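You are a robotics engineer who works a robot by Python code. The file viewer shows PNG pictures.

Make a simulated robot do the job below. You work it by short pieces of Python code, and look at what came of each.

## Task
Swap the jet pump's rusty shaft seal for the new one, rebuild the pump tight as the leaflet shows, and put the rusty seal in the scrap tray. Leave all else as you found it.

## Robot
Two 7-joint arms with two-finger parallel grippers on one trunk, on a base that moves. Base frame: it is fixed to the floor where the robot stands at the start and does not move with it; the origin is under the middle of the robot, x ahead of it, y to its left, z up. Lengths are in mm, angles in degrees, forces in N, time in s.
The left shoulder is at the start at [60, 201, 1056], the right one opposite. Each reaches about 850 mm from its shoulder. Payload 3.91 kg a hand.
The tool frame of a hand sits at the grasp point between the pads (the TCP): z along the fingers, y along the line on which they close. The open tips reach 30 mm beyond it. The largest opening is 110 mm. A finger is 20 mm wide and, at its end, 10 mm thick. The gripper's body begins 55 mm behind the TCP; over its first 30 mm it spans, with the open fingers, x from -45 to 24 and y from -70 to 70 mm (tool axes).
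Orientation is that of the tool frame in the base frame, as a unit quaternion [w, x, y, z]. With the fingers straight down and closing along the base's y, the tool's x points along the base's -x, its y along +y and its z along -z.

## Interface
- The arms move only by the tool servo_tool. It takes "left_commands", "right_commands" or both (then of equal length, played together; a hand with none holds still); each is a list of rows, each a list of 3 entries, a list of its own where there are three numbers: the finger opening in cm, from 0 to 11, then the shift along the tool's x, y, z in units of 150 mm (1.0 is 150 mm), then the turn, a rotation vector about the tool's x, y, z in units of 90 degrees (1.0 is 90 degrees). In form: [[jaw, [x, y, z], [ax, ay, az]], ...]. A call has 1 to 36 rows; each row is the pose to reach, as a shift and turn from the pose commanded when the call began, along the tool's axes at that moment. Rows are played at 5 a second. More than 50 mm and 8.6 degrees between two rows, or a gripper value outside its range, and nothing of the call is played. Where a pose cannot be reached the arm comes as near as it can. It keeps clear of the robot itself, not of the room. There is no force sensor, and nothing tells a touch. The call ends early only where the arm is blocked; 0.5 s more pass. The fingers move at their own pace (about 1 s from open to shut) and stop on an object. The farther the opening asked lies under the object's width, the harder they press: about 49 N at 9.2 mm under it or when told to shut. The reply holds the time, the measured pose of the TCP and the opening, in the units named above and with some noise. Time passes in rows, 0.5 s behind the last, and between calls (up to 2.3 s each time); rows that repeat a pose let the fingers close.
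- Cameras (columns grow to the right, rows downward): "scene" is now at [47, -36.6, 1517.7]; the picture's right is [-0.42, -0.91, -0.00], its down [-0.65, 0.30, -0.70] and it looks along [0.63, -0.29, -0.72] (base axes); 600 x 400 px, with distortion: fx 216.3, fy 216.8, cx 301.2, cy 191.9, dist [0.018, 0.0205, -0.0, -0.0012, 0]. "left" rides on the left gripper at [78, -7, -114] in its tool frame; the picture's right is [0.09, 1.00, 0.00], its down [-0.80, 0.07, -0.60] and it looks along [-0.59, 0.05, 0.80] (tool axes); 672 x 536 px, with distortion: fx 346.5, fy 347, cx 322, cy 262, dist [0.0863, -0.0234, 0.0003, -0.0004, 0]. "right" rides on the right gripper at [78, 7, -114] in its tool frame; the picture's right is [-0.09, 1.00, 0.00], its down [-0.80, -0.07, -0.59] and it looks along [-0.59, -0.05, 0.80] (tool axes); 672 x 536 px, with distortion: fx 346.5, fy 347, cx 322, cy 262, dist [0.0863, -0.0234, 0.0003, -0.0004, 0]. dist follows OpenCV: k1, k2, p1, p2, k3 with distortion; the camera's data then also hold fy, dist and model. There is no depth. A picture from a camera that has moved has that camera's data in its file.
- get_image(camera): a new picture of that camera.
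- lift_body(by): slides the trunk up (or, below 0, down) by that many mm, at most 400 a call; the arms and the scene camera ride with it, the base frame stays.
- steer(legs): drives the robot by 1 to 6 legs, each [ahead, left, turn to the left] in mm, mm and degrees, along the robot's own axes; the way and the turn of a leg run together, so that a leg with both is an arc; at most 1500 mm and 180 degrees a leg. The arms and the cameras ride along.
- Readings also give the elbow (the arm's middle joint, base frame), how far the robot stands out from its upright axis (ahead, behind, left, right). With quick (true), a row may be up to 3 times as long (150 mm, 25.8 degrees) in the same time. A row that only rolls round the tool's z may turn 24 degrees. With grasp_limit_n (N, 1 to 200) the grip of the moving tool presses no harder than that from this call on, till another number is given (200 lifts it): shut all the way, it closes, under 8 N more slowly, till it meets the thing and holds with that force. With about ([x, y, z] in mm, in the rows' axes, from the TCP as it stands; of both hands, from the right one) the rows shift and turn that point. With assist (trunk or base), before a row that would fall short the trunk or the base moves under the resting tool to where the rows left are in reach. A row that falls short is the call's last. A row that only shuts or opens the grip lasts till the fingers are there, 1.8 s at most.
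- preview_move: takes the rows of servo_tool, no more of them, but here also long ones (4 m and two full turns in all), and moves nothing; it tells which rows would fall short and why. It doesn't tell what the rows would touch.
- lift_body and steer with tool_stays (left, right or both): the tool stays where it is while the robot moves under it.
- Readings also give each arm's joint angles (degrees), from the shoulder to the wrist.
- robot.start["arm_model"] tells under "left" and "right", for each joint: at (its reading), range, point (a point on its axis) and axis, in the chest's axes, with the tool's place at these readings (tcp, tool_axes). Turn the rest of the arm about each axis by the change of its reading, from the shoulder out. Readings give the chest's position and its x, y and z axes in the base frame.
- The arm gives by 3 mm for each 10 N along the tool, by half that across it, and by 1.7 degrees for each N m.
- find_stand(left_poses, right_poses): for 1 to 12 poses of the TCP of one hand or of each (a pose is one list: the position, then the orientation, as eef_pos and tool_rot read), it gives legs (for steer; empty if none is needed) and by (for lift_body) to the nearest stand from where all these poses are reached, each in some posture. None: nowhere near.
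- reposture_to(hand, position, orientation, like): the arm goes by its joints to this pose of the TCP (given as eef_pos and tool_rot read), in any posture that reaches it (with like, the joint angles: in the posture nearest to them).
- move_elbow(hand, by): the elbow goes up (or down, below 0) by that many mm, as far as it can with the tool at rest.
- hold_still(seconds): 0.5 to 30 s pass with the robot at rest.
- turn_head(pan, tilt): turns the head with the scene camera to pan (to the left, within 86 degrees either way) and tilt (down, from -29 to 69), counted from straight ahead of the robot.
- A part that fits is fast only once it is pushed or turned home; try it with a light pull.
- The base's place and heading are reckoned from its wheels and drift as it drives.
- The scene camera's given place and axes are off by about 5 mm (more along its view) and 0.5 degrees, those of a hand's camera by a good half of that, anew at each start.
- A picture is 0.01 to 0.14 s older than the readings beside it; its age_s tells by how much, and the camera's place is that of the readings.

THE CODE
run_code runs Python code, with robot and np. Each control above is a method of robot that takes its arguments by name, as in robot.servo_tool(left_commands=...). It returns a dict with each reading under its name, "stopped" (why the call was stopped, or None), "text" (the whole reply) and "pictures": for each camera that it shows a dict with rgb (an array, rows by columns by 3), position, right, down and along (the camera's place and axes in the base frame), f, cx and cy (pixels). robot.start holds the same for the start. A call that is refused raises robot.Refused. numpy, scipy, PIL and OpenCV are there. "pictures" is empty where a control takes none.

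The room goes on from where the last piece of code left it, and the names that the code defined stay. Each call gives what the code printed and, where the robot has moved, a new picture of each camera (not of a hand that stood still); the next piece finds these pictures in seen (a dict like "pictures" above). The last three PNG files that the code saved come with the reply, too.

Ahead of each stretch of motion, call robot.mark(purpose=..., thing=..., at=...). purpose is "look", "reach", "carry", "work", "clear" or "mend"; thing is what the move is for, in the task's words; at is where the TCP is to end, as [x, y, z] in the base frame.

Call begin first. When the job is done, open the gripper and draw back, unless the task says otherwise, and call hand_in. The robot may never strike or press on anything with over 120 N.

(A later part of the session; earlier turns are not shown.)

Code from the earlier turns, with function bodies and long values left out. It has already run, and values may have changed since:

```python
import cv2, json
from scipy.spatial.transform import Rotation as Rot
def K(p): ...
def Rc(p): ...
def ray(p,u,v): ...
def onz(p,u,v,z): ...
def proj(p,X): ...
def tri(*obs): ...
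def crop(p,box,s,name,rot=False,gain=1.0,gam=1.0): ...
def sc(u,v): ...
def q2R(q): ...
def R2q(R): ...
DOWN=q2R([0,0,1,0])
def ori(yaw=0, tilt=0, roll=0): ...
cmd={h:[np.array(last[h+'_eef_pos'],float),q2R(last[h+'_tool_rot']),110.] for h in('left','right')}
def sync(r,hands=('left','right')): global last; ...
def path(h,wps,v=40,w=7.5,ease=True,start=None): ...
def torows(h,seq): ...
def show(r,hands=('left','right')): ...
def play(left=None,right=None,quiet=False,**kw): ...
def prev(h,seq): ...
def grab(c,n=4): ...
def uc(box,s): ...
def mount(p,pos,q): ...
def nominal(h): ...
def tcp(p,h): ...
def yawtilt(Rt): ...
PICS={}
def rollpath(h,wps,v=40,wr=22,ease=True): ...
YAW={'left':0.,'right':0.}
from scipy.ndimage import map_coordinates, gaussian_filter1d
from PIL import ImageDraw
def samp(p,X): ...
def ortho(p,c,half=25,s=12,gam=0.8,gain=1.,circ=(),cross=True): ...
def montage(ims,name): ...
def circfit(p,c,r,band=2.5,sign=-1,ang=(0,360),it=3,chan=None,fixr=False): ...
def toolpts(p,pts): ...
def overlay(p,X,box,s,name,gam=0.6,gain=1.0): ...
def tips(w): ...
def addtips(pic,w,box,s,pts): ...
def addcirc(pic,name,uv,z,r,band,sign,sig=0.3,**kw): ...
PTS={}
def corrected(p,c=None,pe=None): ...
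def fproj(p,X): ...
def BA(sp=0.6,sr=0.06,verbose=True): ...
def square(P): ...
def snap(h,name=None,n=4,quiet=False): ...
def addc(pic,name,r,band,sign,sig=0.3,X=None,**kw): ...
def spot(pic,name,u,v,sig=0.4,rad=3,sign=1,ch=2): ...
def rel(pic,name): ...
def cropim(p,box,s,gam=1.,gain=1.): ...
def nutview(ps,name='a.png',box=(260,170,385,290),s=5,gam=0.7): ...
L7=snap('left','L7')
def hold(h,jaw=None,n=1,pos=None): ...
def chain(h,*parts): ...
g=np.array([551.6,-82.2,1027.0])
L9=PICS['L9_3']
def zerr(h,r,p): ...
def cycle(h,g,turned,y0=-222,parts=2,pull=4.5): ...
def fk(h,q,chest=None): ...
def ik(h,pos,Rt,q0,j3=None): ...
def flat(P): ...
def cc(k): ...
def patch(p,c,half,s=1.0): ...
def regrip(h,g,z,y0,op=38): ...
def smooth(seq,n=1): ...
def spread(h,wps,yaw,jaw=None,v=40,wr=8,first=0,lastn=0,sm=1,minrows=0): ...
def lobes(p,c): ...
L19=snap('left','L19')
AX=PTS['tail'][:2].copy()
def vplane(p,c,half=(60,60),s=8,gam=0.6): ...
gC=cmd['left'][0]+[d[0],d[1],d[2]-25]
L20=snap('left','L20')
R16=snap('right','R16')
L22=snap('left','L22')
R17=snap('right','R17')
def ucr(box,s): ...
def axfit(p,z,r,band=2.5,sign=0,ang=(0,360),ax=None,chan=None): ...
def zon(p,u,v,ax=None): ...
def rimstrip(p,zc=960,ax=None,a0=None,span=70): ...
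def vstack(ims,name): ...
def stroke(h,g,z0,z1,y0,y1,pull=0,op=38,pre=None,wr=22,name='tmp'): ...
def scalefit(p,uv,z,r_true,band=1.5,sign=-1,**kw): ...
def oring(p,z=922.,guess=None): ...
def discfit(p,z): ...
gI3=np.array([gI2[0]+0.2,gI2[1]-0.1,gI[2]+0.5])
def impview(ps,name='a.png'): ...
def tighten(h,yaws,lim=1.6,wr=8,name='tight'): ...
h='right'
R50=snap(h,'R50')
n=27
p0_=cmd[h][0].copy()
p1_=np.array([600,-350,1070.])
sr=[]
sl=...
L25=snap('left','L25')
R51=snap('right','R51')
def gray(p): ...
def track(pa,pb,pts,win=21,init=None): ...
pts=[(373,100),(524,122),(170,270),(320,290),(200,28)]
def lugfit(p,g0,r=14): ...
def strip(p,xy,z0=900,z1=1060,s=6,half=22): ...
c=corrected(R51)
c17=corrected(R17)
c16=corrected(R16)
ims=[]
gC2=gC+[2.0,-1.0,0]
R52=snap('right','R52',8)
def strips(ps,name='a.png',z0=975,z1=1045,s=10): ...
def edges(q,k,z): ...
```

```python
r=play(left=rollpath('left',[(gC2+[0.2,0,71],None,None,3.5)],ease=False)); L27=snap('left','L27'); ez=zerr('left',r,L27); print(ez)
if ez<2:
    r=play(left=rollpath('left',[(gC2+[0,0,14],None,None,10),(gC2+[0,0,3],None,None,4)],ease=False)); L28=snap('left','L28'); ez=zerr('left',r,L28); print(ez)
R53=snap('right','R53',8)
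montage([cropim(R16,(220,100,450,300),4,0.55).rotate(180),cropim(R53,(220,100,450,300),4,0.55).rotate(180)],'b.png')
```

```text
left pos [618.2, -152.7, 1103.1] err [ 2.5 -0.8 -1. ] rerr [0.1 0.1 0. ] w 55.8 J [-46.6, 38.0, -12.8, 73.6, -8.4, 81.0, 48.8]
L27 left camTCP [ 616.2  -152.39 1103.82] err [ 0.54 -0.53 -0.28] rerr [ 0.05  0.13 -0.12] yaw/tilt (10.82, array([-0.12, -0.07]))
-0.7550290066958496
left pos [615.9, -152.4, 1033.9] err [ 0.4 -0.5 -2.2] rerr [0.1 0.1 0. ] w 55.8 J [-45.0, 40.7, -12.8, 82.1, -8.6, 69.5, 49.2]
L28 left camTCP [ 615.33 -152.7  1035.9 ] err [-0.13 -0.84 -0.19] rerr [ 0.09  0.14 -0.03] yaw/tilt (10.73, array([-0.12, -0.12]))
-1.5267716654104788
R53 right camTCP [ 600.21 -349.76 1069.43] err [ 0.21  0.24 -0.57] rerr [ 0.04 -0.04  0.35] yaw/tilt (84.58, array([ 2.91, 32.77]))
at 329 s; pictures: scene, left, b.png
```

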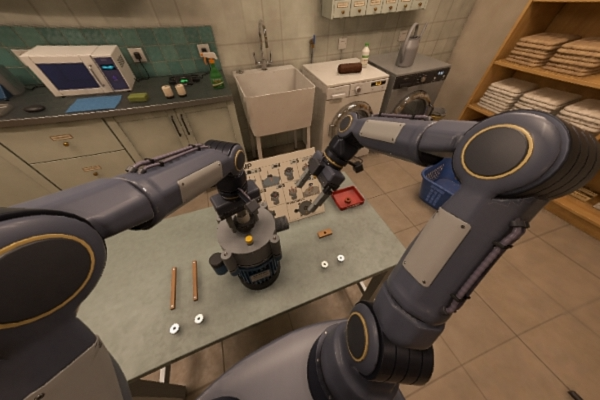

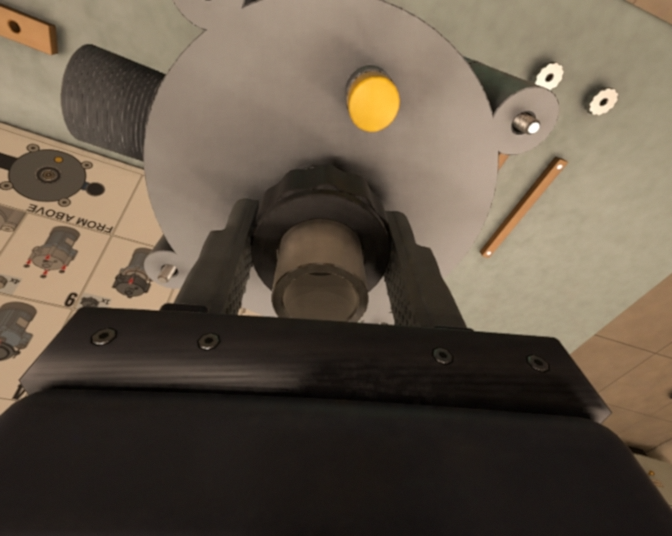

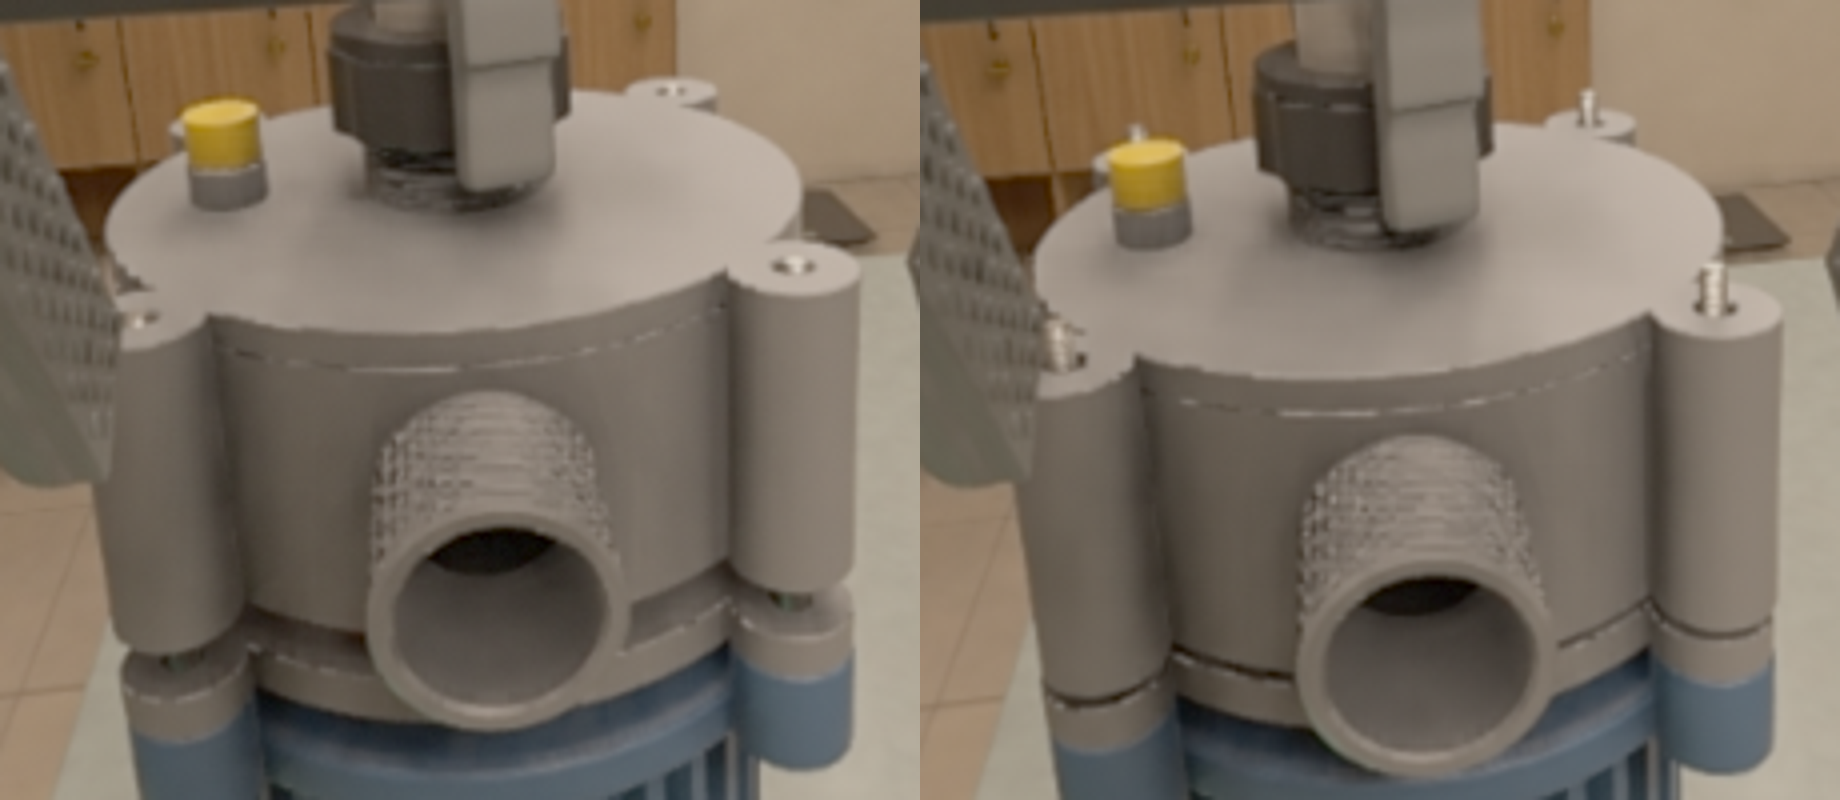

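```python
robot.mark(purpose='work',thing='pump casing',at=gC.tolist())
r=play(left=rollpath('left',[(gC2+[-0.5,0.2,-8],None,None,3)],ease=False)); L29=snap('left','L29'); print(zerr('left',r,L29))
R54=snap('right','R54',8)
montage([cropim(R54,(220,100,450,300),4,0.55).rotate(180),cropim(L20,(480,80,570,170),5,0.8),cropim(L29,(480,80,570,170),5,0.8)],'b.png')
```

```text
left pos [615.9, -152.6, 1031.3] err [ 0.9 -0.9  6.2] rerr [ 0.1 -0.2  0.1] w 55.8 J [-45.0, 41.0, -12.8, 82.4, -8.7, 68.8, 49.2]
L29 left camTCP [ 616.1  -153.2  1032.28] err [ 1.14 -1.54  7.18] rerr [ 0.02 -0.13  0.14] yaw/tilt (10.56, array([ 0.13, -0.  ]))
6.530757812275851
R54 right camTCP [ 598.85 -349.24 1068.52] err [-1.15  0.76 -1.48] rerr [ 0.08 -0.08  0.39] yaw/tilt (84.53, array([ 2.95, 32.8 ]))
at 330 s; pictures: scene, b.png
```

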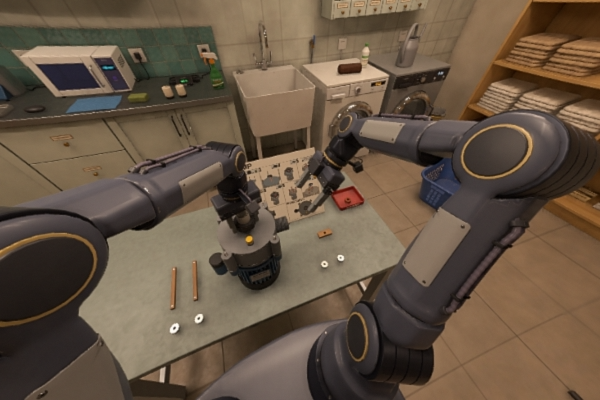

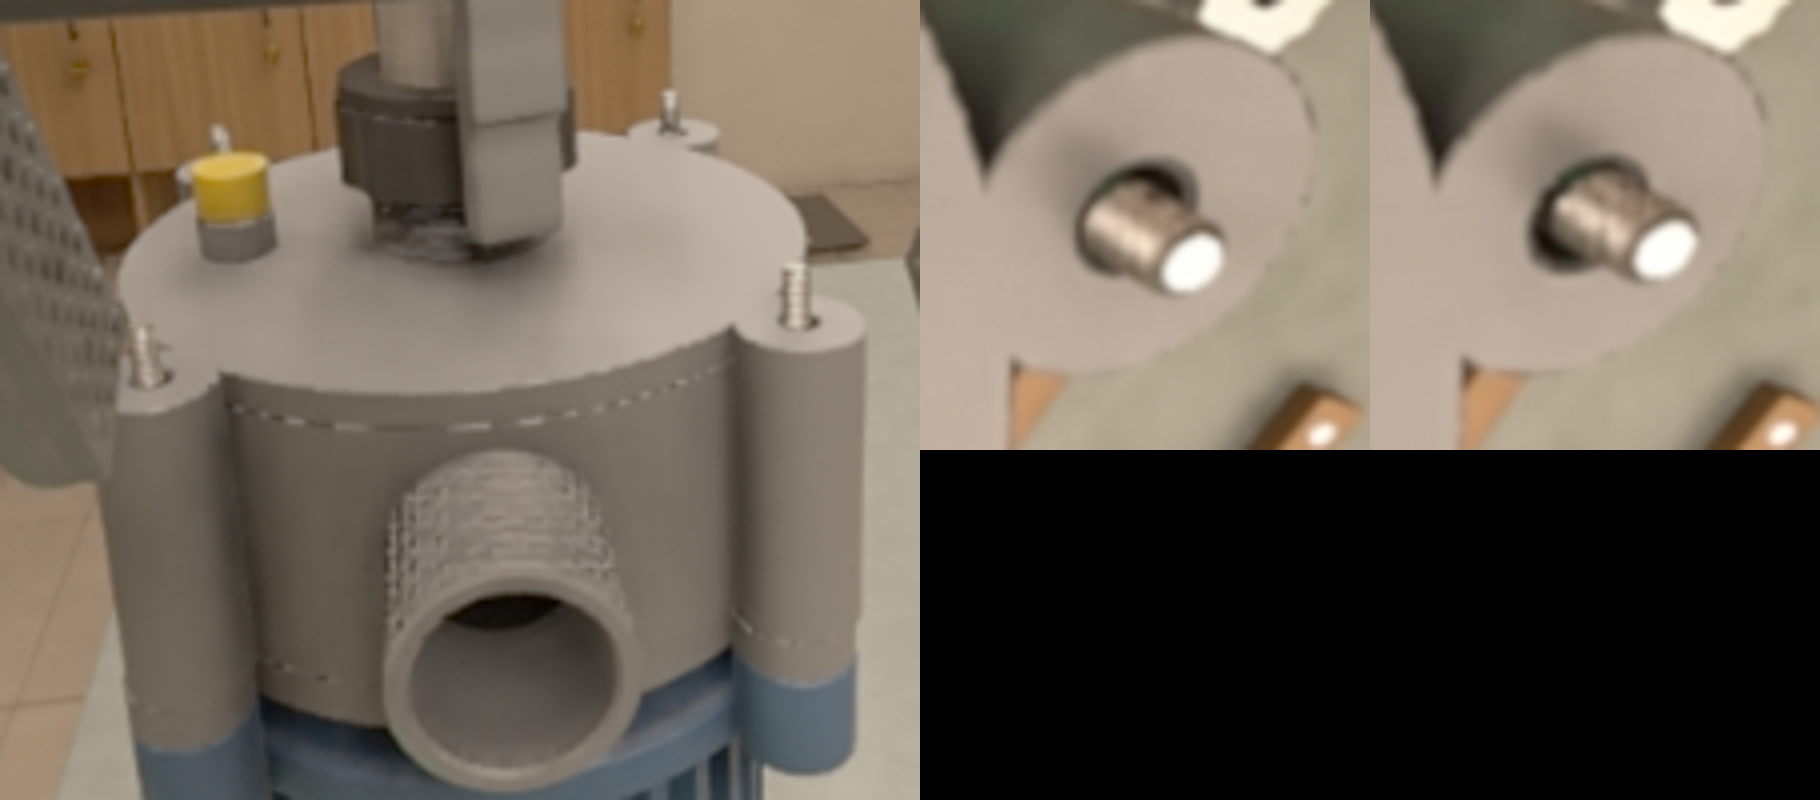

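```python
def studoff(p,k,ang,zt=1002.6,zl=991.0):
    c=corrected(p); a=circfit(c,[*PTS[k][:2],zt],2.2,2.5,-1,it=4); b=circfit(c,[*PTS[k][:2],zl],13.3,2.5,0,ang=ang,it=4)
    return (a[0]-b[0])[:2].round(2),round(a[1],2),round(b[1],2),round(b[2],2),a[0].round(1)
for nm in('L19','L20','L29'): print(nm,'FL',studoff(PICS[nm],'FL',(30,240)))
print('L19 FR',studoff(L19,'FR',(120,340)))
ims=[]
for nm in('L19','L20','L29'):
    for k in('FL','BR'): ims.append(ortho(corrected(PICS[nm]),[*PTS[k][:2],991],18,8,0.8,cross=False))
montage(ims,'a.png')
for k in('FR','BR'): print(k,'stud',edges(R54,k,(995,1000)),'\n   lug',edges(R54,k,(940,980)),'\n  plate',edges(R54,k,(895,908)))
```

```text
L19 FL (array([-0.04,  0.35]), np.float64(2.02), np.float64(13.05), 0.1, array([ 553.3,  -82.3, 1002.6]))
L20 FL (array([ 0.68, -0.22]), np.float64(2.08), np.float64(13.21), 0.19, array([ 553.6,  -81.8, 1002.6]))
L29 FL (array([-0.48,  0.76]), np.float64(2.05), np.float64(13.18), 0.18, array([ 553.4,  -82.4, 1002.6]))
L19 FR (array([-0.02, -0.19]), np.float64(2.01), np.float64(13.07), 0.1, array([ 543.1, -213.5, 1002.6]))
FR stud [(np.float64(-11.7), np.float64(1.24)), (np.float64(-10.5), np.float64(1.3)), (np.float64(-5.5), np.float64(2.78)), (np.float64(-3.9), np.float64(2.21)), (np.float64(-2.1), np.float64(7.82)), (np.float64(-0.4), np.float64(6.55)), (np.float64(2.2), np.float64(2.14))] 
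   lug [(np.float64(-13.8), np.float64(3.98)), (np.float64(8.5), np.float64(0.73))] 
  plate [(np.float64(-14.6), np.float64(8.98))]
BR stud [(np.float64(-4.4), np.float64(7.43)), (np.float64(-2.6), np.float64(10.69)), (np.float64(0.0), np.float64(8.31)), (np.float64(1.7), np.float64(5.85))] 
   lug [(np.float64(-16.1), np.float64(1.55)), (np.float64(-9.5), np.float64(0.99)), (np.float64(12.6), np.float64(5.69))] 
  plate [(np.float64(11.6), np.float64(8.11))]
at 330 s; pictures: a.png
```

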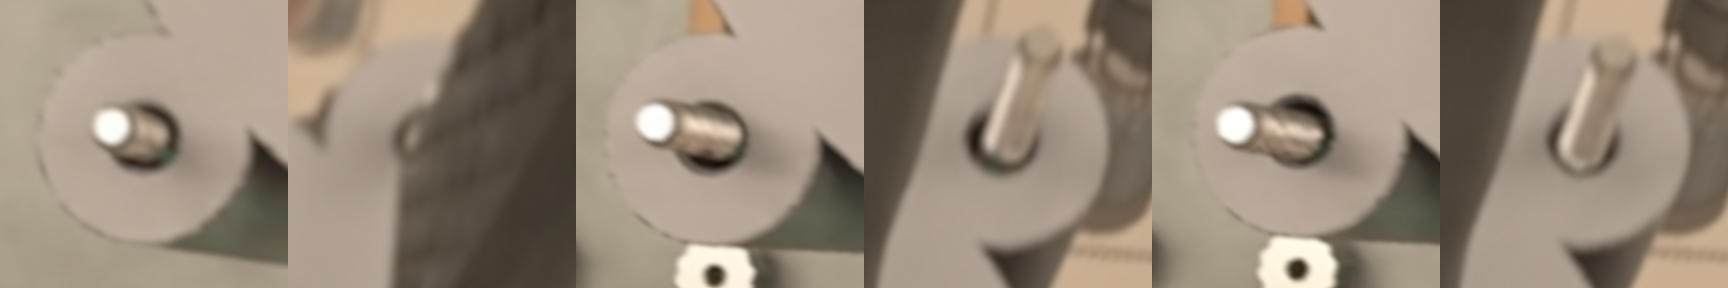

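```python
robot.mark(purpose='clear',thing='pump casing',at=[614,-152,1105])
h='left'
r=play(left=chain(h,lambda:rollpath(h,[(gC2+[-1.8,0.8,-1],None,None,4)],ease=False),lambda:hold(h,80),lambda:rollpath(h,[(gC2+[-1.8,0.8,72],None,None,22)])),quiet=True)
L30=snap(h,'L30'); print('FL',studoff(L30,'FL',(30,240)))
robot.mark(purpose='reach',thing='thumb nuts',at=[535,70,755])
sl=spread('left',[((585,-20,1095),),((545,65,1000),),((535,70,830),),((535,70,795),25)],60,jaw=44)
sr=smooth(path('right',[((555,-385,990),ori(115,15),70),((520,-381,840),ori(150),44),((520,-381,795),ori(155),44,25)]))
print(len(sl),len(sr))
r=play(left=sl,right=sr); YAW['right']=155
L31=snap('left','L31');R55=snap('right','R55')
def nutrel(p,z):
    c=corrected(p); g0=np.array([*p['tcp'][:2],z]); yaw=yawtilt(p['Rt'])[0]
    a=circfit(c,g0,3.8,3,1,it=4); b=circfit(c,a[0],12.8,1.5,0,it=3,fixr=True)
    return a[0]-p['tcp'],b[0]-p['tcp'],a[1],ortho(c,a[0],18,10,circ=[a[1],12.8])
a=nutrel(L31,731.7);b=nutrel(R55,731.2);print(a[:3],b[:3]); montage([a[3],b[3],cropim(L30,(150,0,530,300),1.5,0.8)],'a.png')
```

```text
L30 left camTCP [ 613.74 -150.34 1104.52] err [ 0.08  0.72 -0.58] rerr [ 0.18 -0.1   0.01] yaw/tilt (10.69, array([ 0.13, -0.16]))
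FL (array([-0.21,  0.1 ]), np.float64(2.02), np.float64(13.01), 0.1, array([ 552.6,  -82.2, 1002.6]))
14 13
left pos [536.8, 67.7, 795.7] err [ 1.8 -2.3  0.7] rerr [-0.1  0.2 -0. ] w 44.2 J [-22.2, 47.6, -26.6, 122.8, -2.9, 14.2, 66.3]
right pos [521.0, -381.5, 796.0] err [ 1.  -0.5  1. ] rerr [-0.  -0.2 -0.2] w 43.9 J [15.9, 37.7, 0.3, 124.2, -58.2, 23.1, -115.9]
L31 left camTCP [535.9   71.09 794.35] err [ 0.9   1.09 -0.65] rerr [-0.18  0.2   0.02] yaw/tilt (59.98, array([-0.26, -0.08]))
R55 right camTCP [ 521.28 -382.57  793.9 ] err [ 1.28 -1.57 -1.1 ] rerr [-0.09 -0.22 -0.04] yaw/tilt (155.04, array([-0.24,  0.01]))
(array([ -0.65965124,   0.73497773, -62.64908791]), array([ -0.71540599,   0.62012807, -62.64908791]), np.float64(3.850948299967948)) (array([ -1.42691716,   0.32660992, -62.69614315]), array([ -1.32024523,   0.48291153, -62.69614315]), np.float64(3.557365794890514))
at 337 s; pictures: scene, right, left, a.png
```

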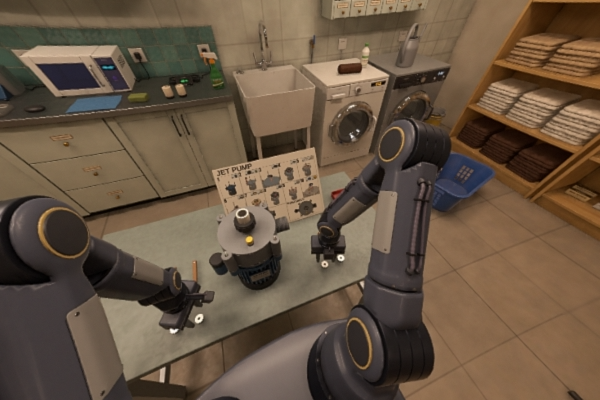

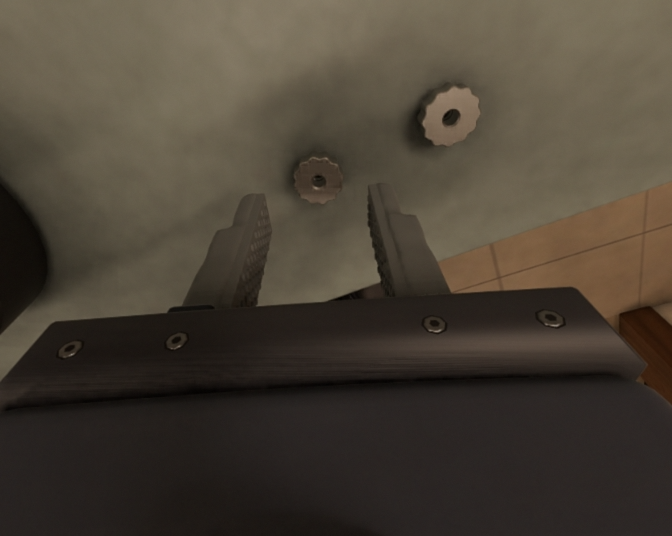

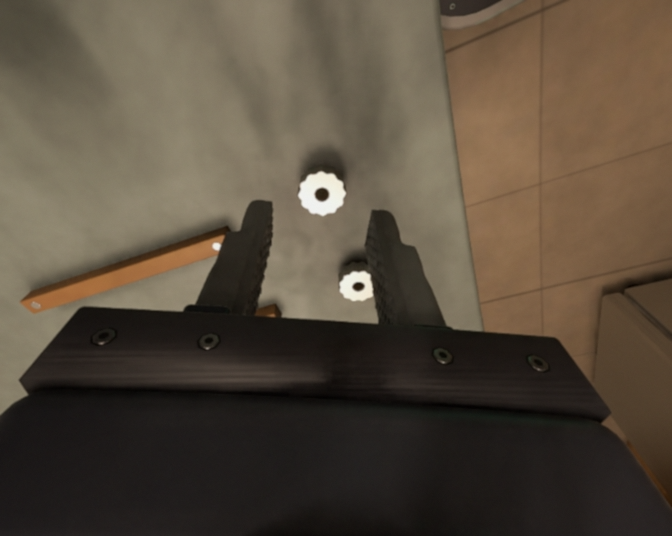

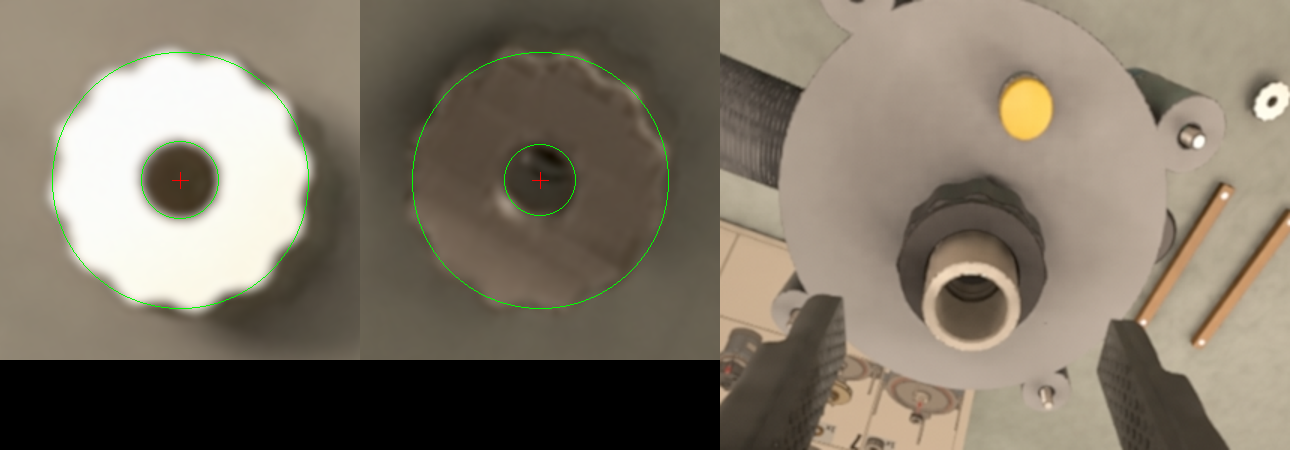

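```python
gl=cmd['left'][0]+[-0.7,0.7,0]; gl[2]=754.3; gr=cmd['right'][0]+[-1.4,0.4,0]; gr[2]=753.8
sl=chain('left',lambda:rollpath('left',[(gl,None,38,11)],ease=False),lambda:hold('left',0))
sr=chain('right',lambda:rollpath('right',[(gr,None,38,11)],ease=False),lambda:hold('right',0))
r=play(left=sl,right=sr)
robot.mark(purpose='carry',thing='thumb nut (front left)',at=g.tolist())
gFL=np.array([551.8,-82.3,1026.5])
sl=spread('left',[(gl+[0,0,40],20),((540,60,990),),((549,-30,1080),),(gFL+[0,0,52],18)],135,first=1)
sr=spread('right',[(gr+[0,0,40],20),((560,-385,980),),((620,-385,1075),)],210,first=1,minrows=len(sl))
print(len(sl),len(sr))
r=play(left=sl,right=sr)
L32=snap('left','L32');R56=snap('right','R56')
nutview([PICS['Lfree'],L32,R56],box=(260,140,385,275))
```

```text
left pos [536.4, 70.7, 753.3] err [ 2.1  0.  -1. ] rerr [ 0.   0.2 -0. ] w 24.0 J [-18.1, 54.7, -24.3, 121.1, -2.1, 7.8, 65.6]
right pos [518.4, -380.5, 753.0] err [-0.2  0.1 -0.8] rerr [-0.1  0.  -0.2] w 24.1 J [11.0, 45.8, -8.3, 122.8, -67.1, 14.5, -106.1]
15 15
left pos [553.9, -83.5, 1077.6] err [ 2.1 -1.2 -0.9] rerr [-0.2  0.1 -0.1] w 23.9 J [-76.5, 33.6, -56.8, 97.1, 9.9, 71.4, 154.1]
right pos [619.6, -386.5, 1076.0] err [-0.4 -1.5  1. ] rerr [0.2 0.1 0.1] w 24.0 J [51.5, 44.8, 90.0, 90.9, -60.5, 101.7, -172.6]
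L32 left camTCP [ 554.24  -82.54 1077.65] err [ 2.44 -0.24 -0.85] rerr [-0.2   0.13 -0.21] yaw/tilt (135.21, array([-0.05, -0.23]))
R56 right camTCP [ 619.37 -385.59 1075.74] err [-0.63 -0.59  0.74] rerr [0.17 0.13 0.06] yaw/tilt (-150.06, array([0.03, 0.21]))
at 343 s; pictures: scene, right, left, a.png
```

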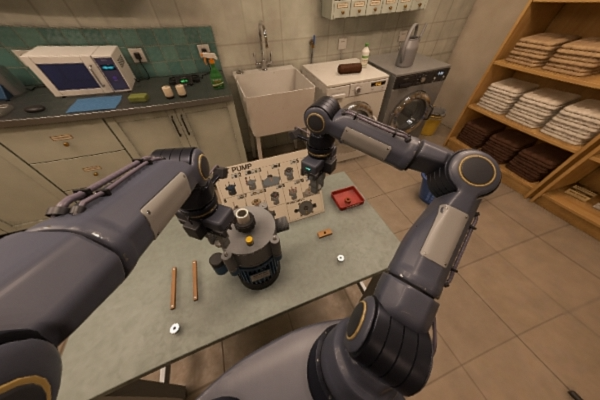

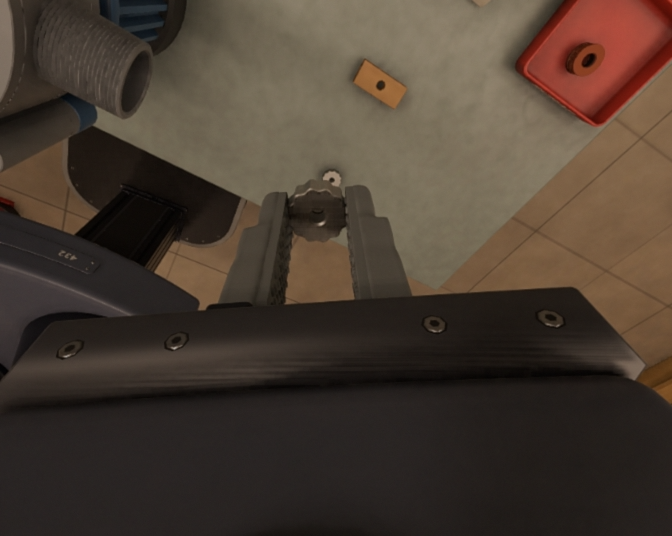

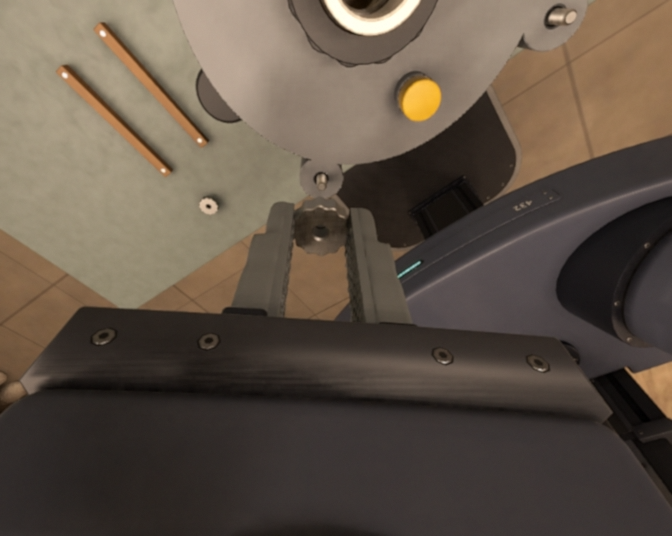

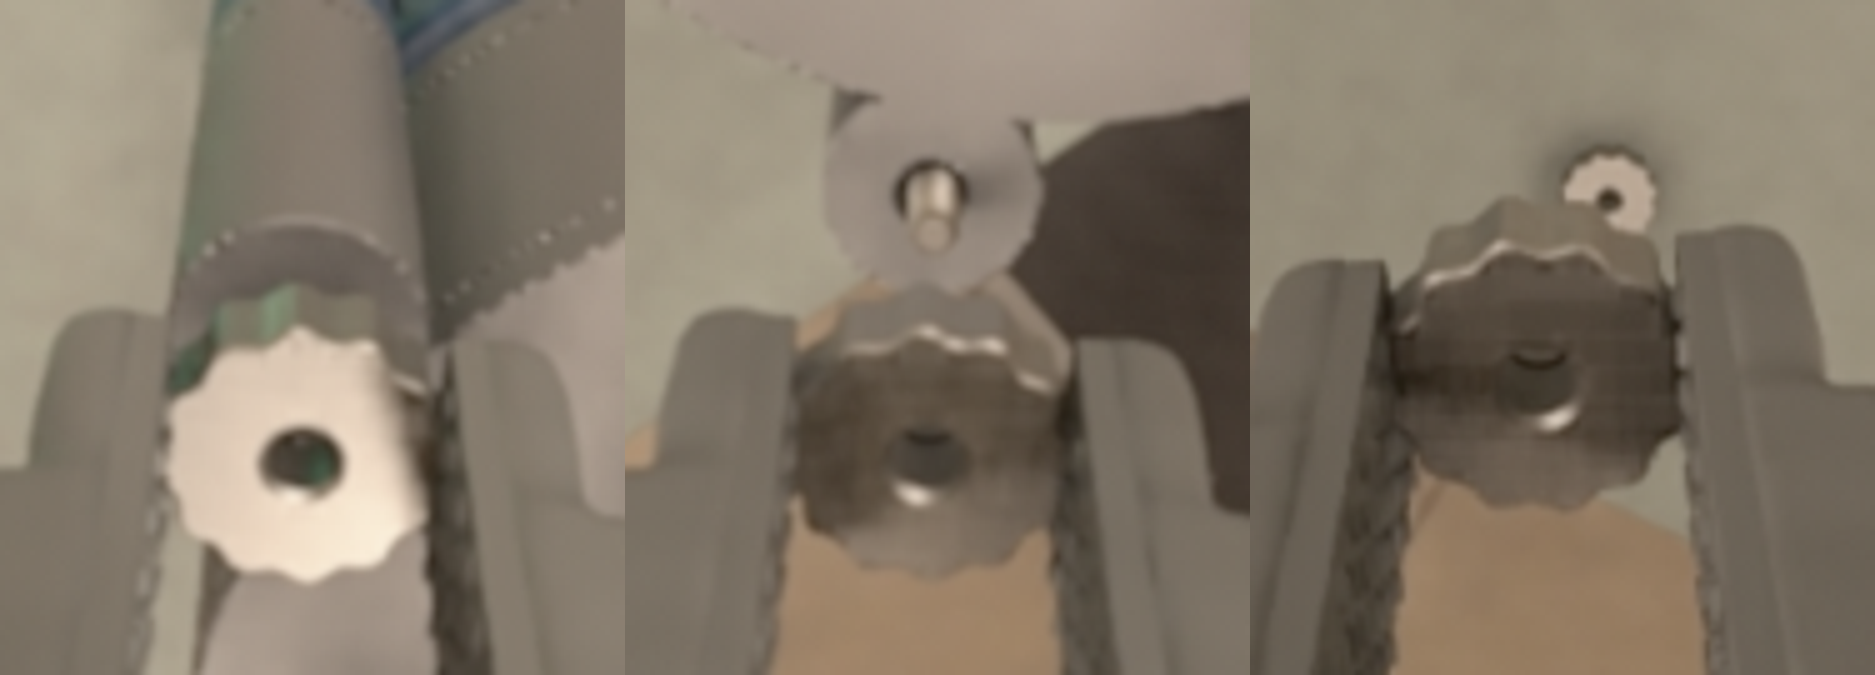

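```python
def inhand(p,zr=-22.3):
    c=corrected(p); yaw=yawtilt(p['Rt'])[0]; g0=p['tcp']+[0,0,zr]
    b=circfit(c,g0,12.7,1.8,0,ang=(yaw-75,yaw+75),it=3,fixr=True); a=circfit(c,g0,3.8,1.3,0,it=3)
    return (a[0]-p['tcp'])[:2].round(2),(b[0]-p['tcp'])[:2].round(2),round(a[1],2),ortho(c,g0,16,10,0.6,circ=[3.9,12.8])
def studrel(p,k):
    c=corrected(p); g0=np.array([*p['tcp'][:2],991.]); yaw=yawtilt(p['Rt'])[0]
    b=circfit(c,g0,4.3,2.5,1,ang=(yaw+60,yaw+300),it=4); a=circfit(c,b[0],13.1,1.5,0,it=3,fixr=True)
    return (a[0]-p['tcp']).round(2),(b[0]-p['tcp']).round(2),round(b[1],2),ortho(c,a[0],16,10,0.6,circ=[4.3,13.1]),ortho(c,[*a[0][:2],1002.6],16,10,0.6,circ=[2.1])
a=inhand(L32);b=studrel(L32,'FL');print(a[:3],b[:3]); print('ref',inhand(L9)[:3],inhand(L7)[:3])
montage([a[3],b[3],b[4]],'a.png')
c=corrected(L32); print('plug',circfit(c,PTS['plug'],9,2.5,-1,chan=(1,1,-2))[0]-PTS['plug']+PTS['FL']-L32['tcp'])
```

```text
(array([-0.12, -0.4 ]), array([-0.52,  0.05]), np.float64(3.39)) (array([ -1.17,   0.38, -86.65]), array([ -1.6 ,   0.6 , -86.65]), np.float64(4.56))
ref (array([ 0.46, -0.48]), array([ 0.18, -0.31]), np.float64(3.24)) (array([ 0.65, -0.82]), array([ 0.99, -1.04]), np.float64(3.89))
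plug [ -1.52146201   0.90352097 -73.95911303]
at 343 s; pictures: a.png
```

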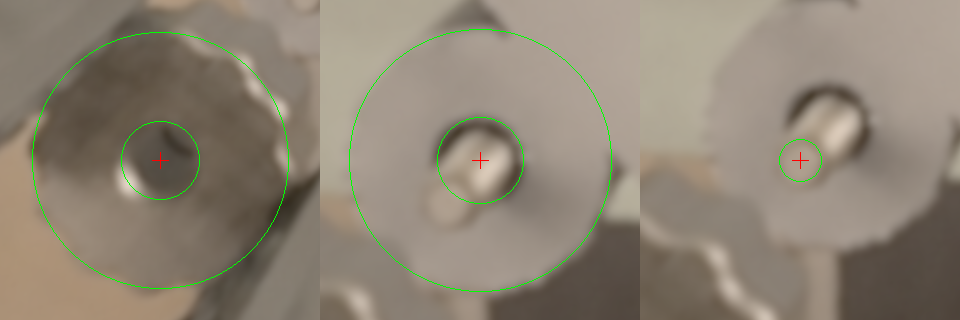

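```python
h='left'; gFL=gFL+[-1.0,0.6,0]
r=play(left=rollpath(h,[(gFL+[0,0,15],None,None,10)],ease=False)); L33=snap(h,'L33')
c=corrected(L33); print('plug',circfit(c,PTS['plug'],9,2.5,-1,chan=(1,1,-2))[0]-PTS['plug']+PTS['FL']-L33['tcp'])
print('casing',circfit(c,[*AX,991],82.5,3,0,ang=(95,190),fixr=True)[0]-[*AX,0]+PTS['FL']-L33['tcp'])
nutview([L9,L33],box=(260,150,385,275),s=6)
```

```text
left pos [553.3, -83.2, 1040.3] err [ 2.5 -1.5 -1.2] rerr [-0.2  0.1 -0.1] w 23.9 J [-74.4, 36.0, -55.1, 101.6, 11.8, 64.7, 152.5]
L33 left camTCP [ 553.38  -82.41 1040.65] err [ 2.58 -0.71 -0.85] rerr [-0.18  0.2  -0.19] yaw/tilt (135.19, array([ 0.01, -0.27]))
plug [ -1.1166648    0.79440017 -36.95255028]
casing [-1.36378274e+00  8.36401905e-01  9.54047450e+02]
at 344 s; pictures: scene, left, a.png
```

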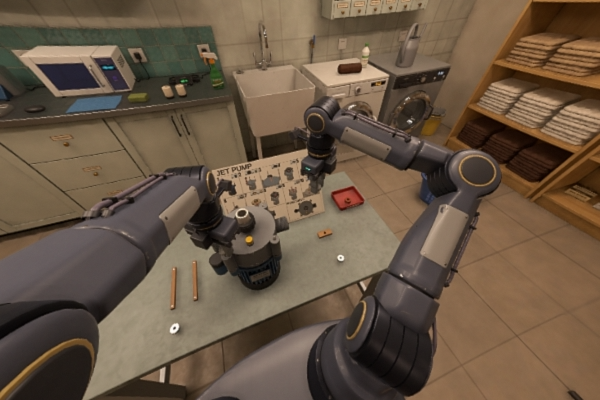

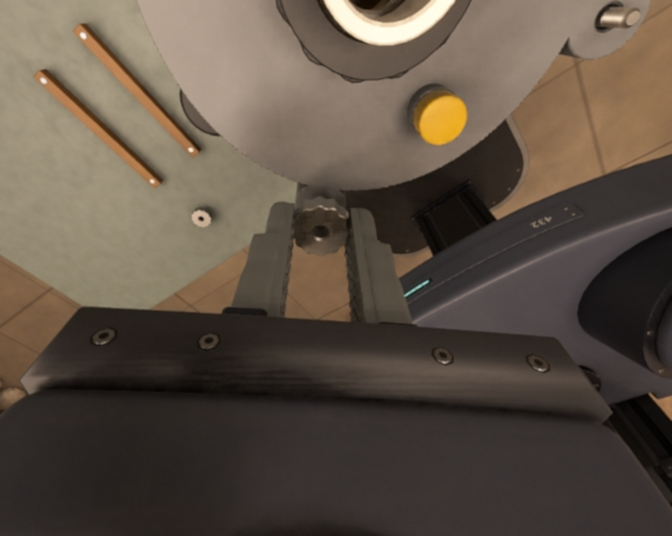

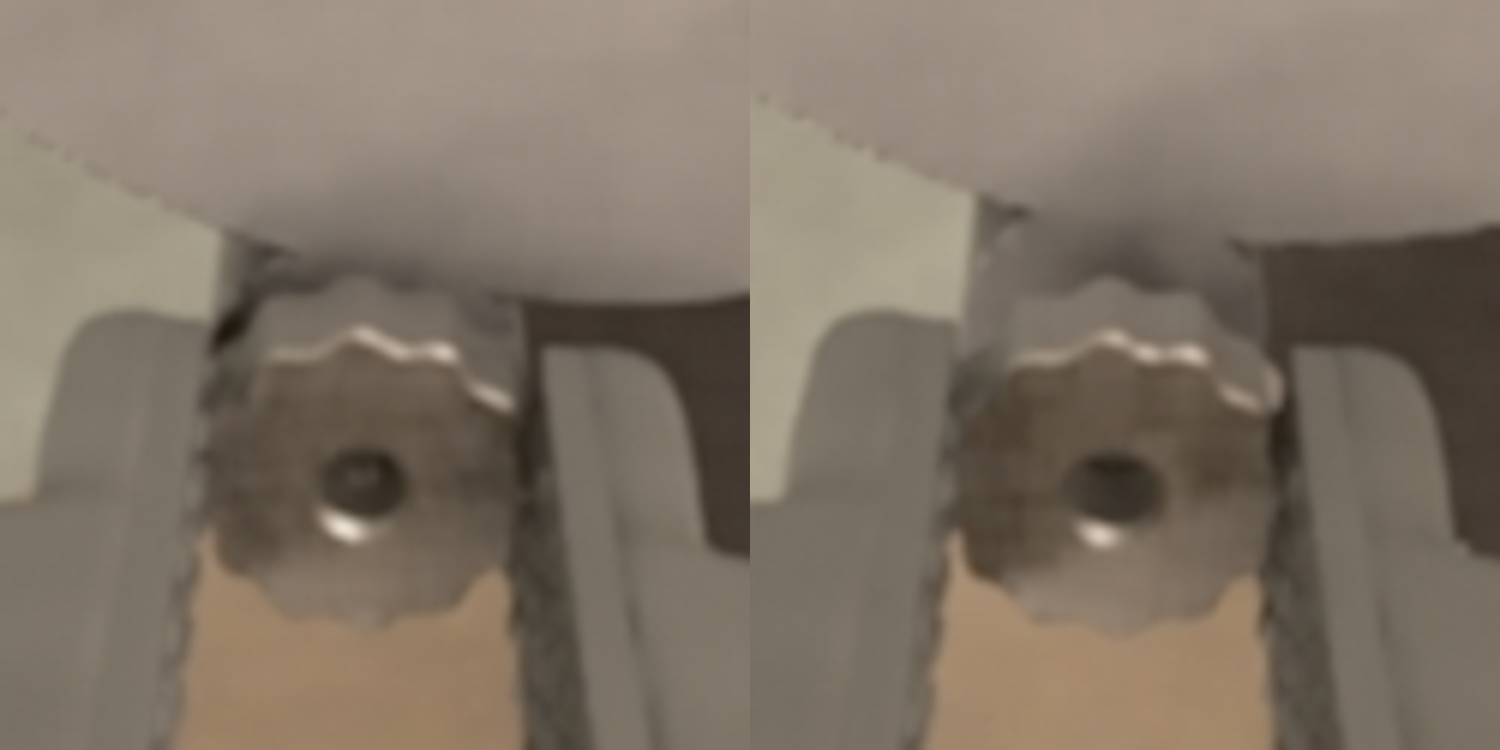

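```python
gFL=gFL+[-0.8,0.7,0]
r=play(left=rollpath(h,[(gFL+[0,0,12],None,None,3),(gFL+[0,0,0],None,None,4)],ease=False)); L34=snap(h,'L34'); print(zerr(h,r,L34))
nutview([L9,L34],box=(260,150,385,275),s=6)
```

```text
left pos [551.8, -82.2, 1028.9] err [ 1.8 -1.2  2.4] rerr [ 0.   0.1 -0.1] w 23.9 J [-74.0, 36.6, -54.6, 103.1, 12.2, 62.5, 152.2]
L34 left camTCP [ 551.92  -80.86 1030.63] err [1.92 0.14 4.13] rerr [-0.01  0.13 -0.18] yaw/tilt (135.18, array([ 0.08, -0.1 ]))
2.9754193562375804
at 345 s; pictures: scene, left, a.png
```

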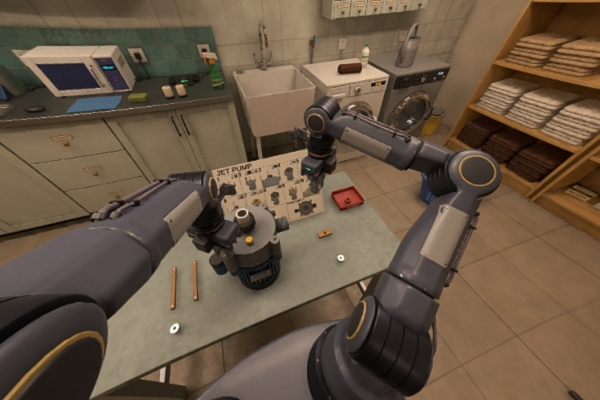

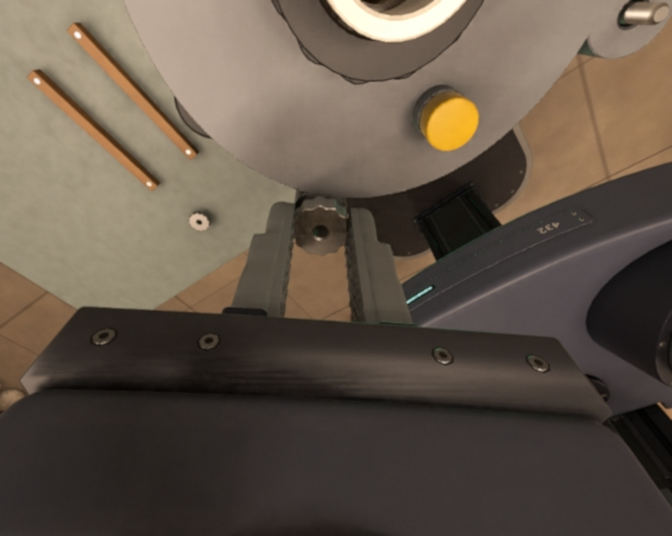

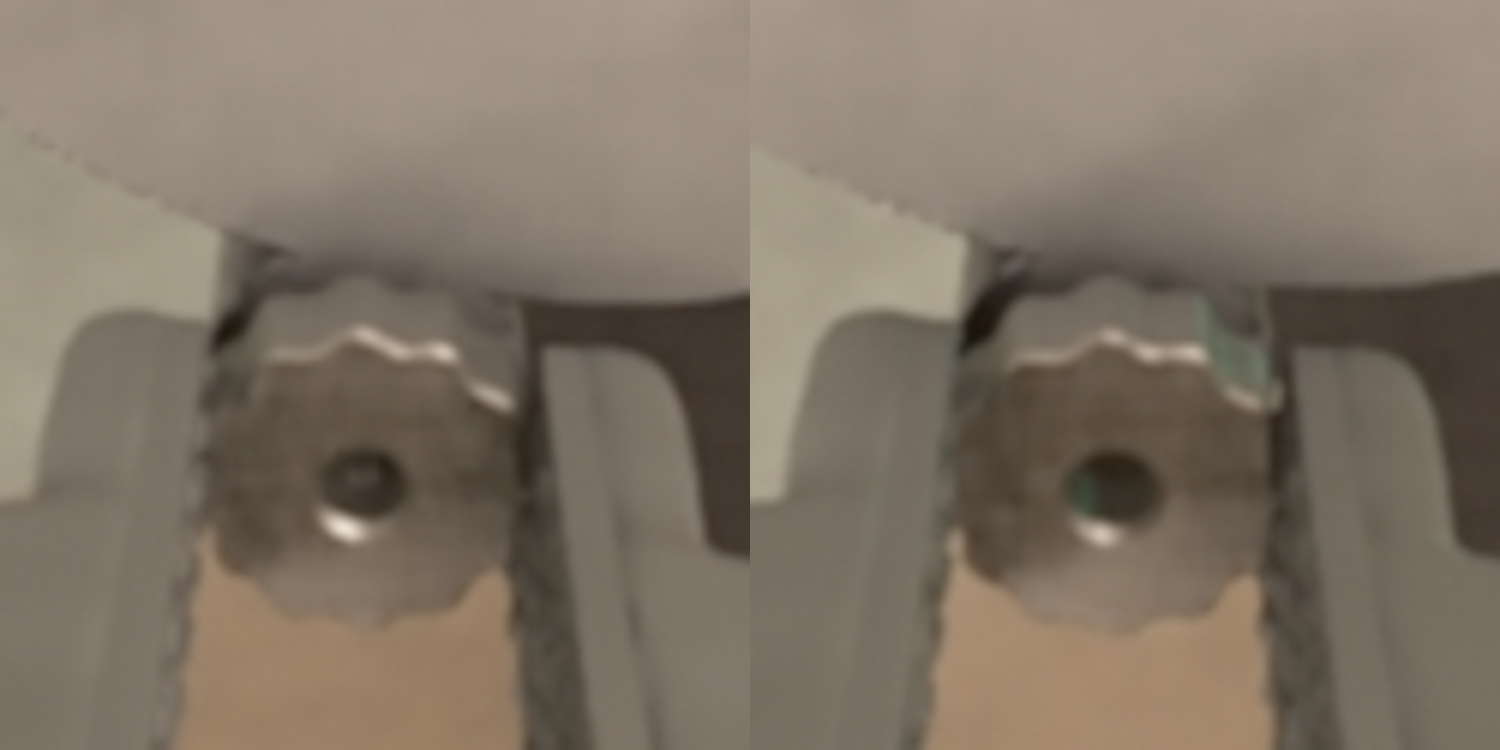

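```python
def runnut(h,g,y0,strokes=(315,270,270),lastturn=200,yl=None):
    """g: TCP with the nut tight; the hand stands at yaw y0 with the nut on the thread's start"""
    r=play(**{h:rollpath(h,[(g+[0,0,-0.8],y0-strokes[0],None)],wr=21)},quiet=True)
    r=play(**{h:rollpath(h,[(g+[0,0,6.0],None,None,4)],ease=False)},quiet=True); p=snap(h,'tmp',quiet=True); ez=zerr(h,r,p)
    print('pull',round(ez,1),r[h+'_eef_pos'],r[h+'_gripper_width'],r[h+'_joint angles'])
    if ez>-2: print('NOT CAUGHT'); return None
    t=strokes[0]; y=y0-strokes[0]
    for k,s in enumerate(list(strokes[1:])+[lastturn]):
        ys=y+45*np.floor((y0-y)/45+1e-6)
        r,p,ez=stroke(h,g,(1080-t)/360,(1080-t-s)/360-0.5,ys,ys-s,name='run'); t+=s; y=ys-s
        if p is None: return None
    print('turned',t,'yaw',y); return p
robot.mark(purpose='work',thing='thumb nut (front left)',at=gFL.tolist())
gFL=gFL+[0.7,-0.4,0]
p=runnut('left',gFL,135)
if p is not None: nutview([L34,p],box=(260,150,385,275),s=6)
```

```text
pull -4.3 [551.4, -82.8, 1028.5] 23.9 [-21.2, 26.6, 17.3, 103.1, -25.8, 66.3, -128.5]
stroke 135.0 -135.0 w 23.9 23.9 J7 153.2 -87.2 [552.6, -83.3, 1026.8] [ 551.6  -82.1 1027.6] ez -0.3 rerr [-0.2 -0.1  0.2] None
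stroke 135.0 -135.0 w 23.9 23.9 J7 153.3 -87.2 [551.7, -82.5, 1026.4] [ 552.6  -82.1 1026.1] ez -0.3 rerr [-0.2 -0.1  0.4] None
stroke 135.0 -65.0 w 23.9 23.9 J7 153.9 -22.3 [552.1, -83.3, 1027.7] [ 552.3  -82.8 1027.1] ez 1.4 rerr [-0.2 -0.3 -0. ] None
turned 1055 yaw -65.0
at 372 s; pictures: scene, left, a.png
```

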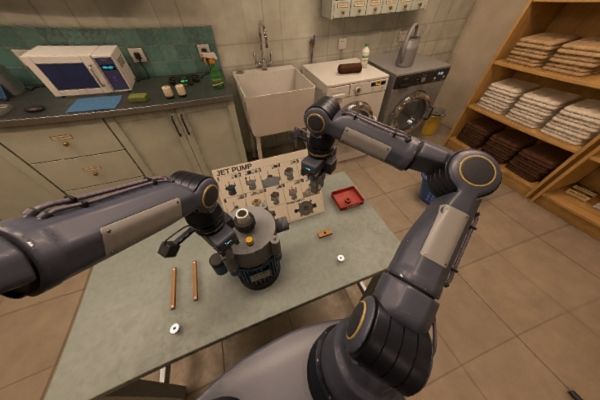

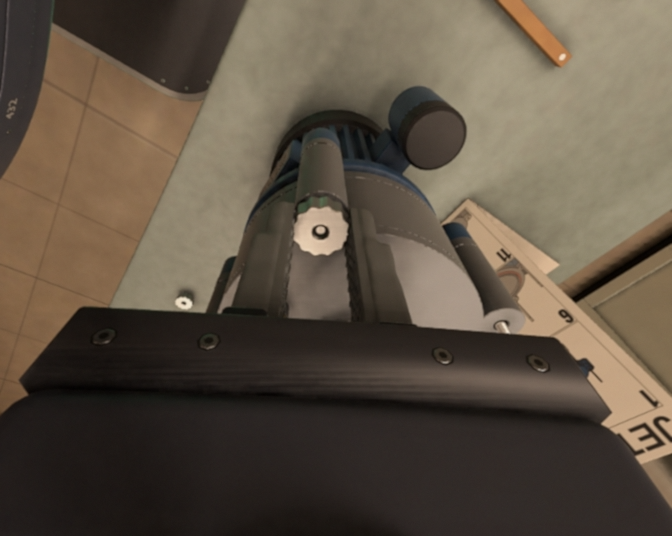

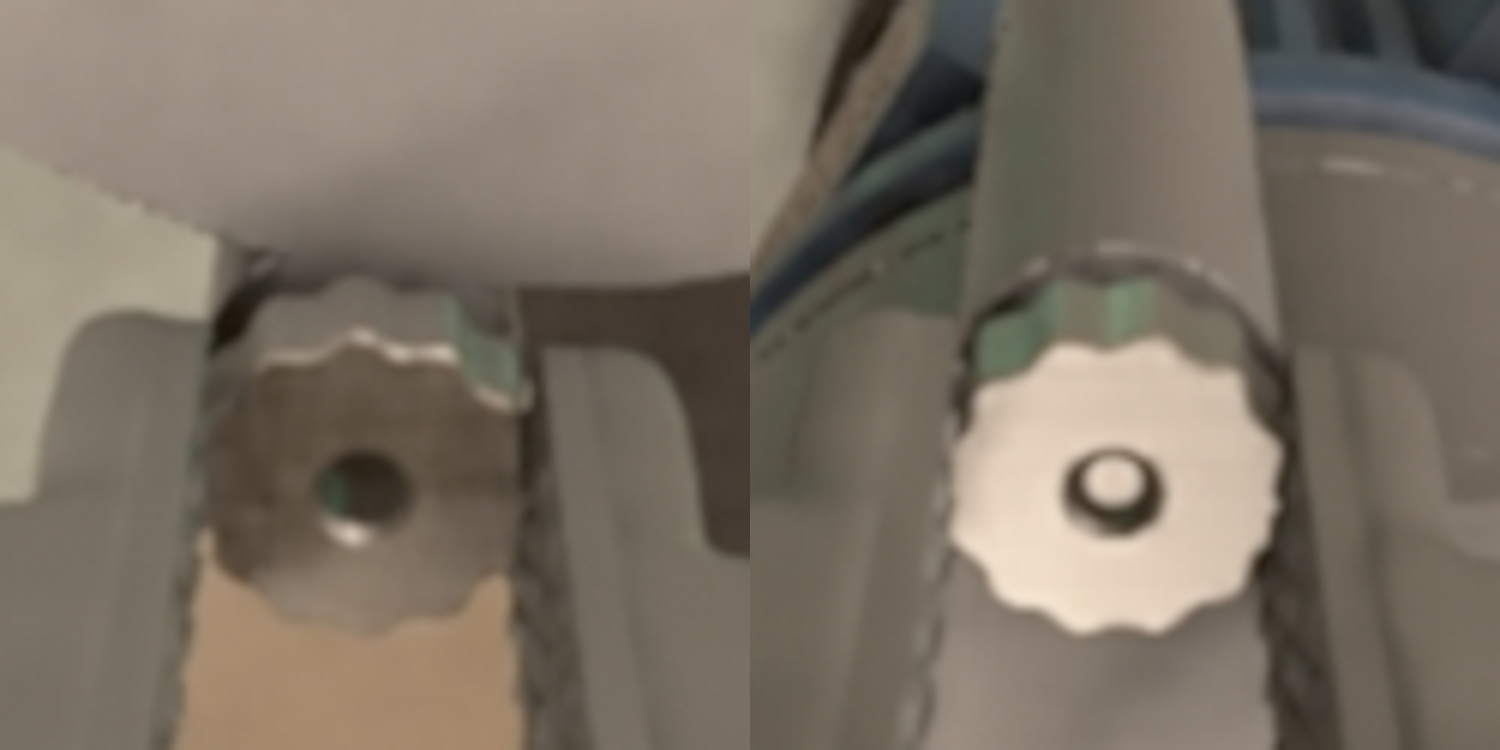

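```python
p0=p
p=tighten('left',[-86,-91,-94,-97,-101,-106],lim=1.7,name='FLtight')
nutview([p0,p],box=(260,150,385,275),s=6)
```

```text
-86 lag 0.09 w 23.9 J7 -41.5 [552.0, -83.3, 1027.7] None
-91 lag -0.02 w 23.9 J7 -45.9 [551.9, -83.4, 1027.7] None
-94 lag 0.42 w 23.9 J7 -48.2 [551.8, -83.4, 1027.7] None
-97 lag -0.01 w 23.9 J7 -51.4 [551.8, -83.4, 1027.7] None
-101 lag 0.0 w 23.9 J7 -55.0 [551.7, -83.4, 1027.7] None
-106 lag 0.31 w 23.9 J7 -59.4 [551.7, -83.4, 1027.7] None
at 376 s; pictures: scene, left, a.png
```

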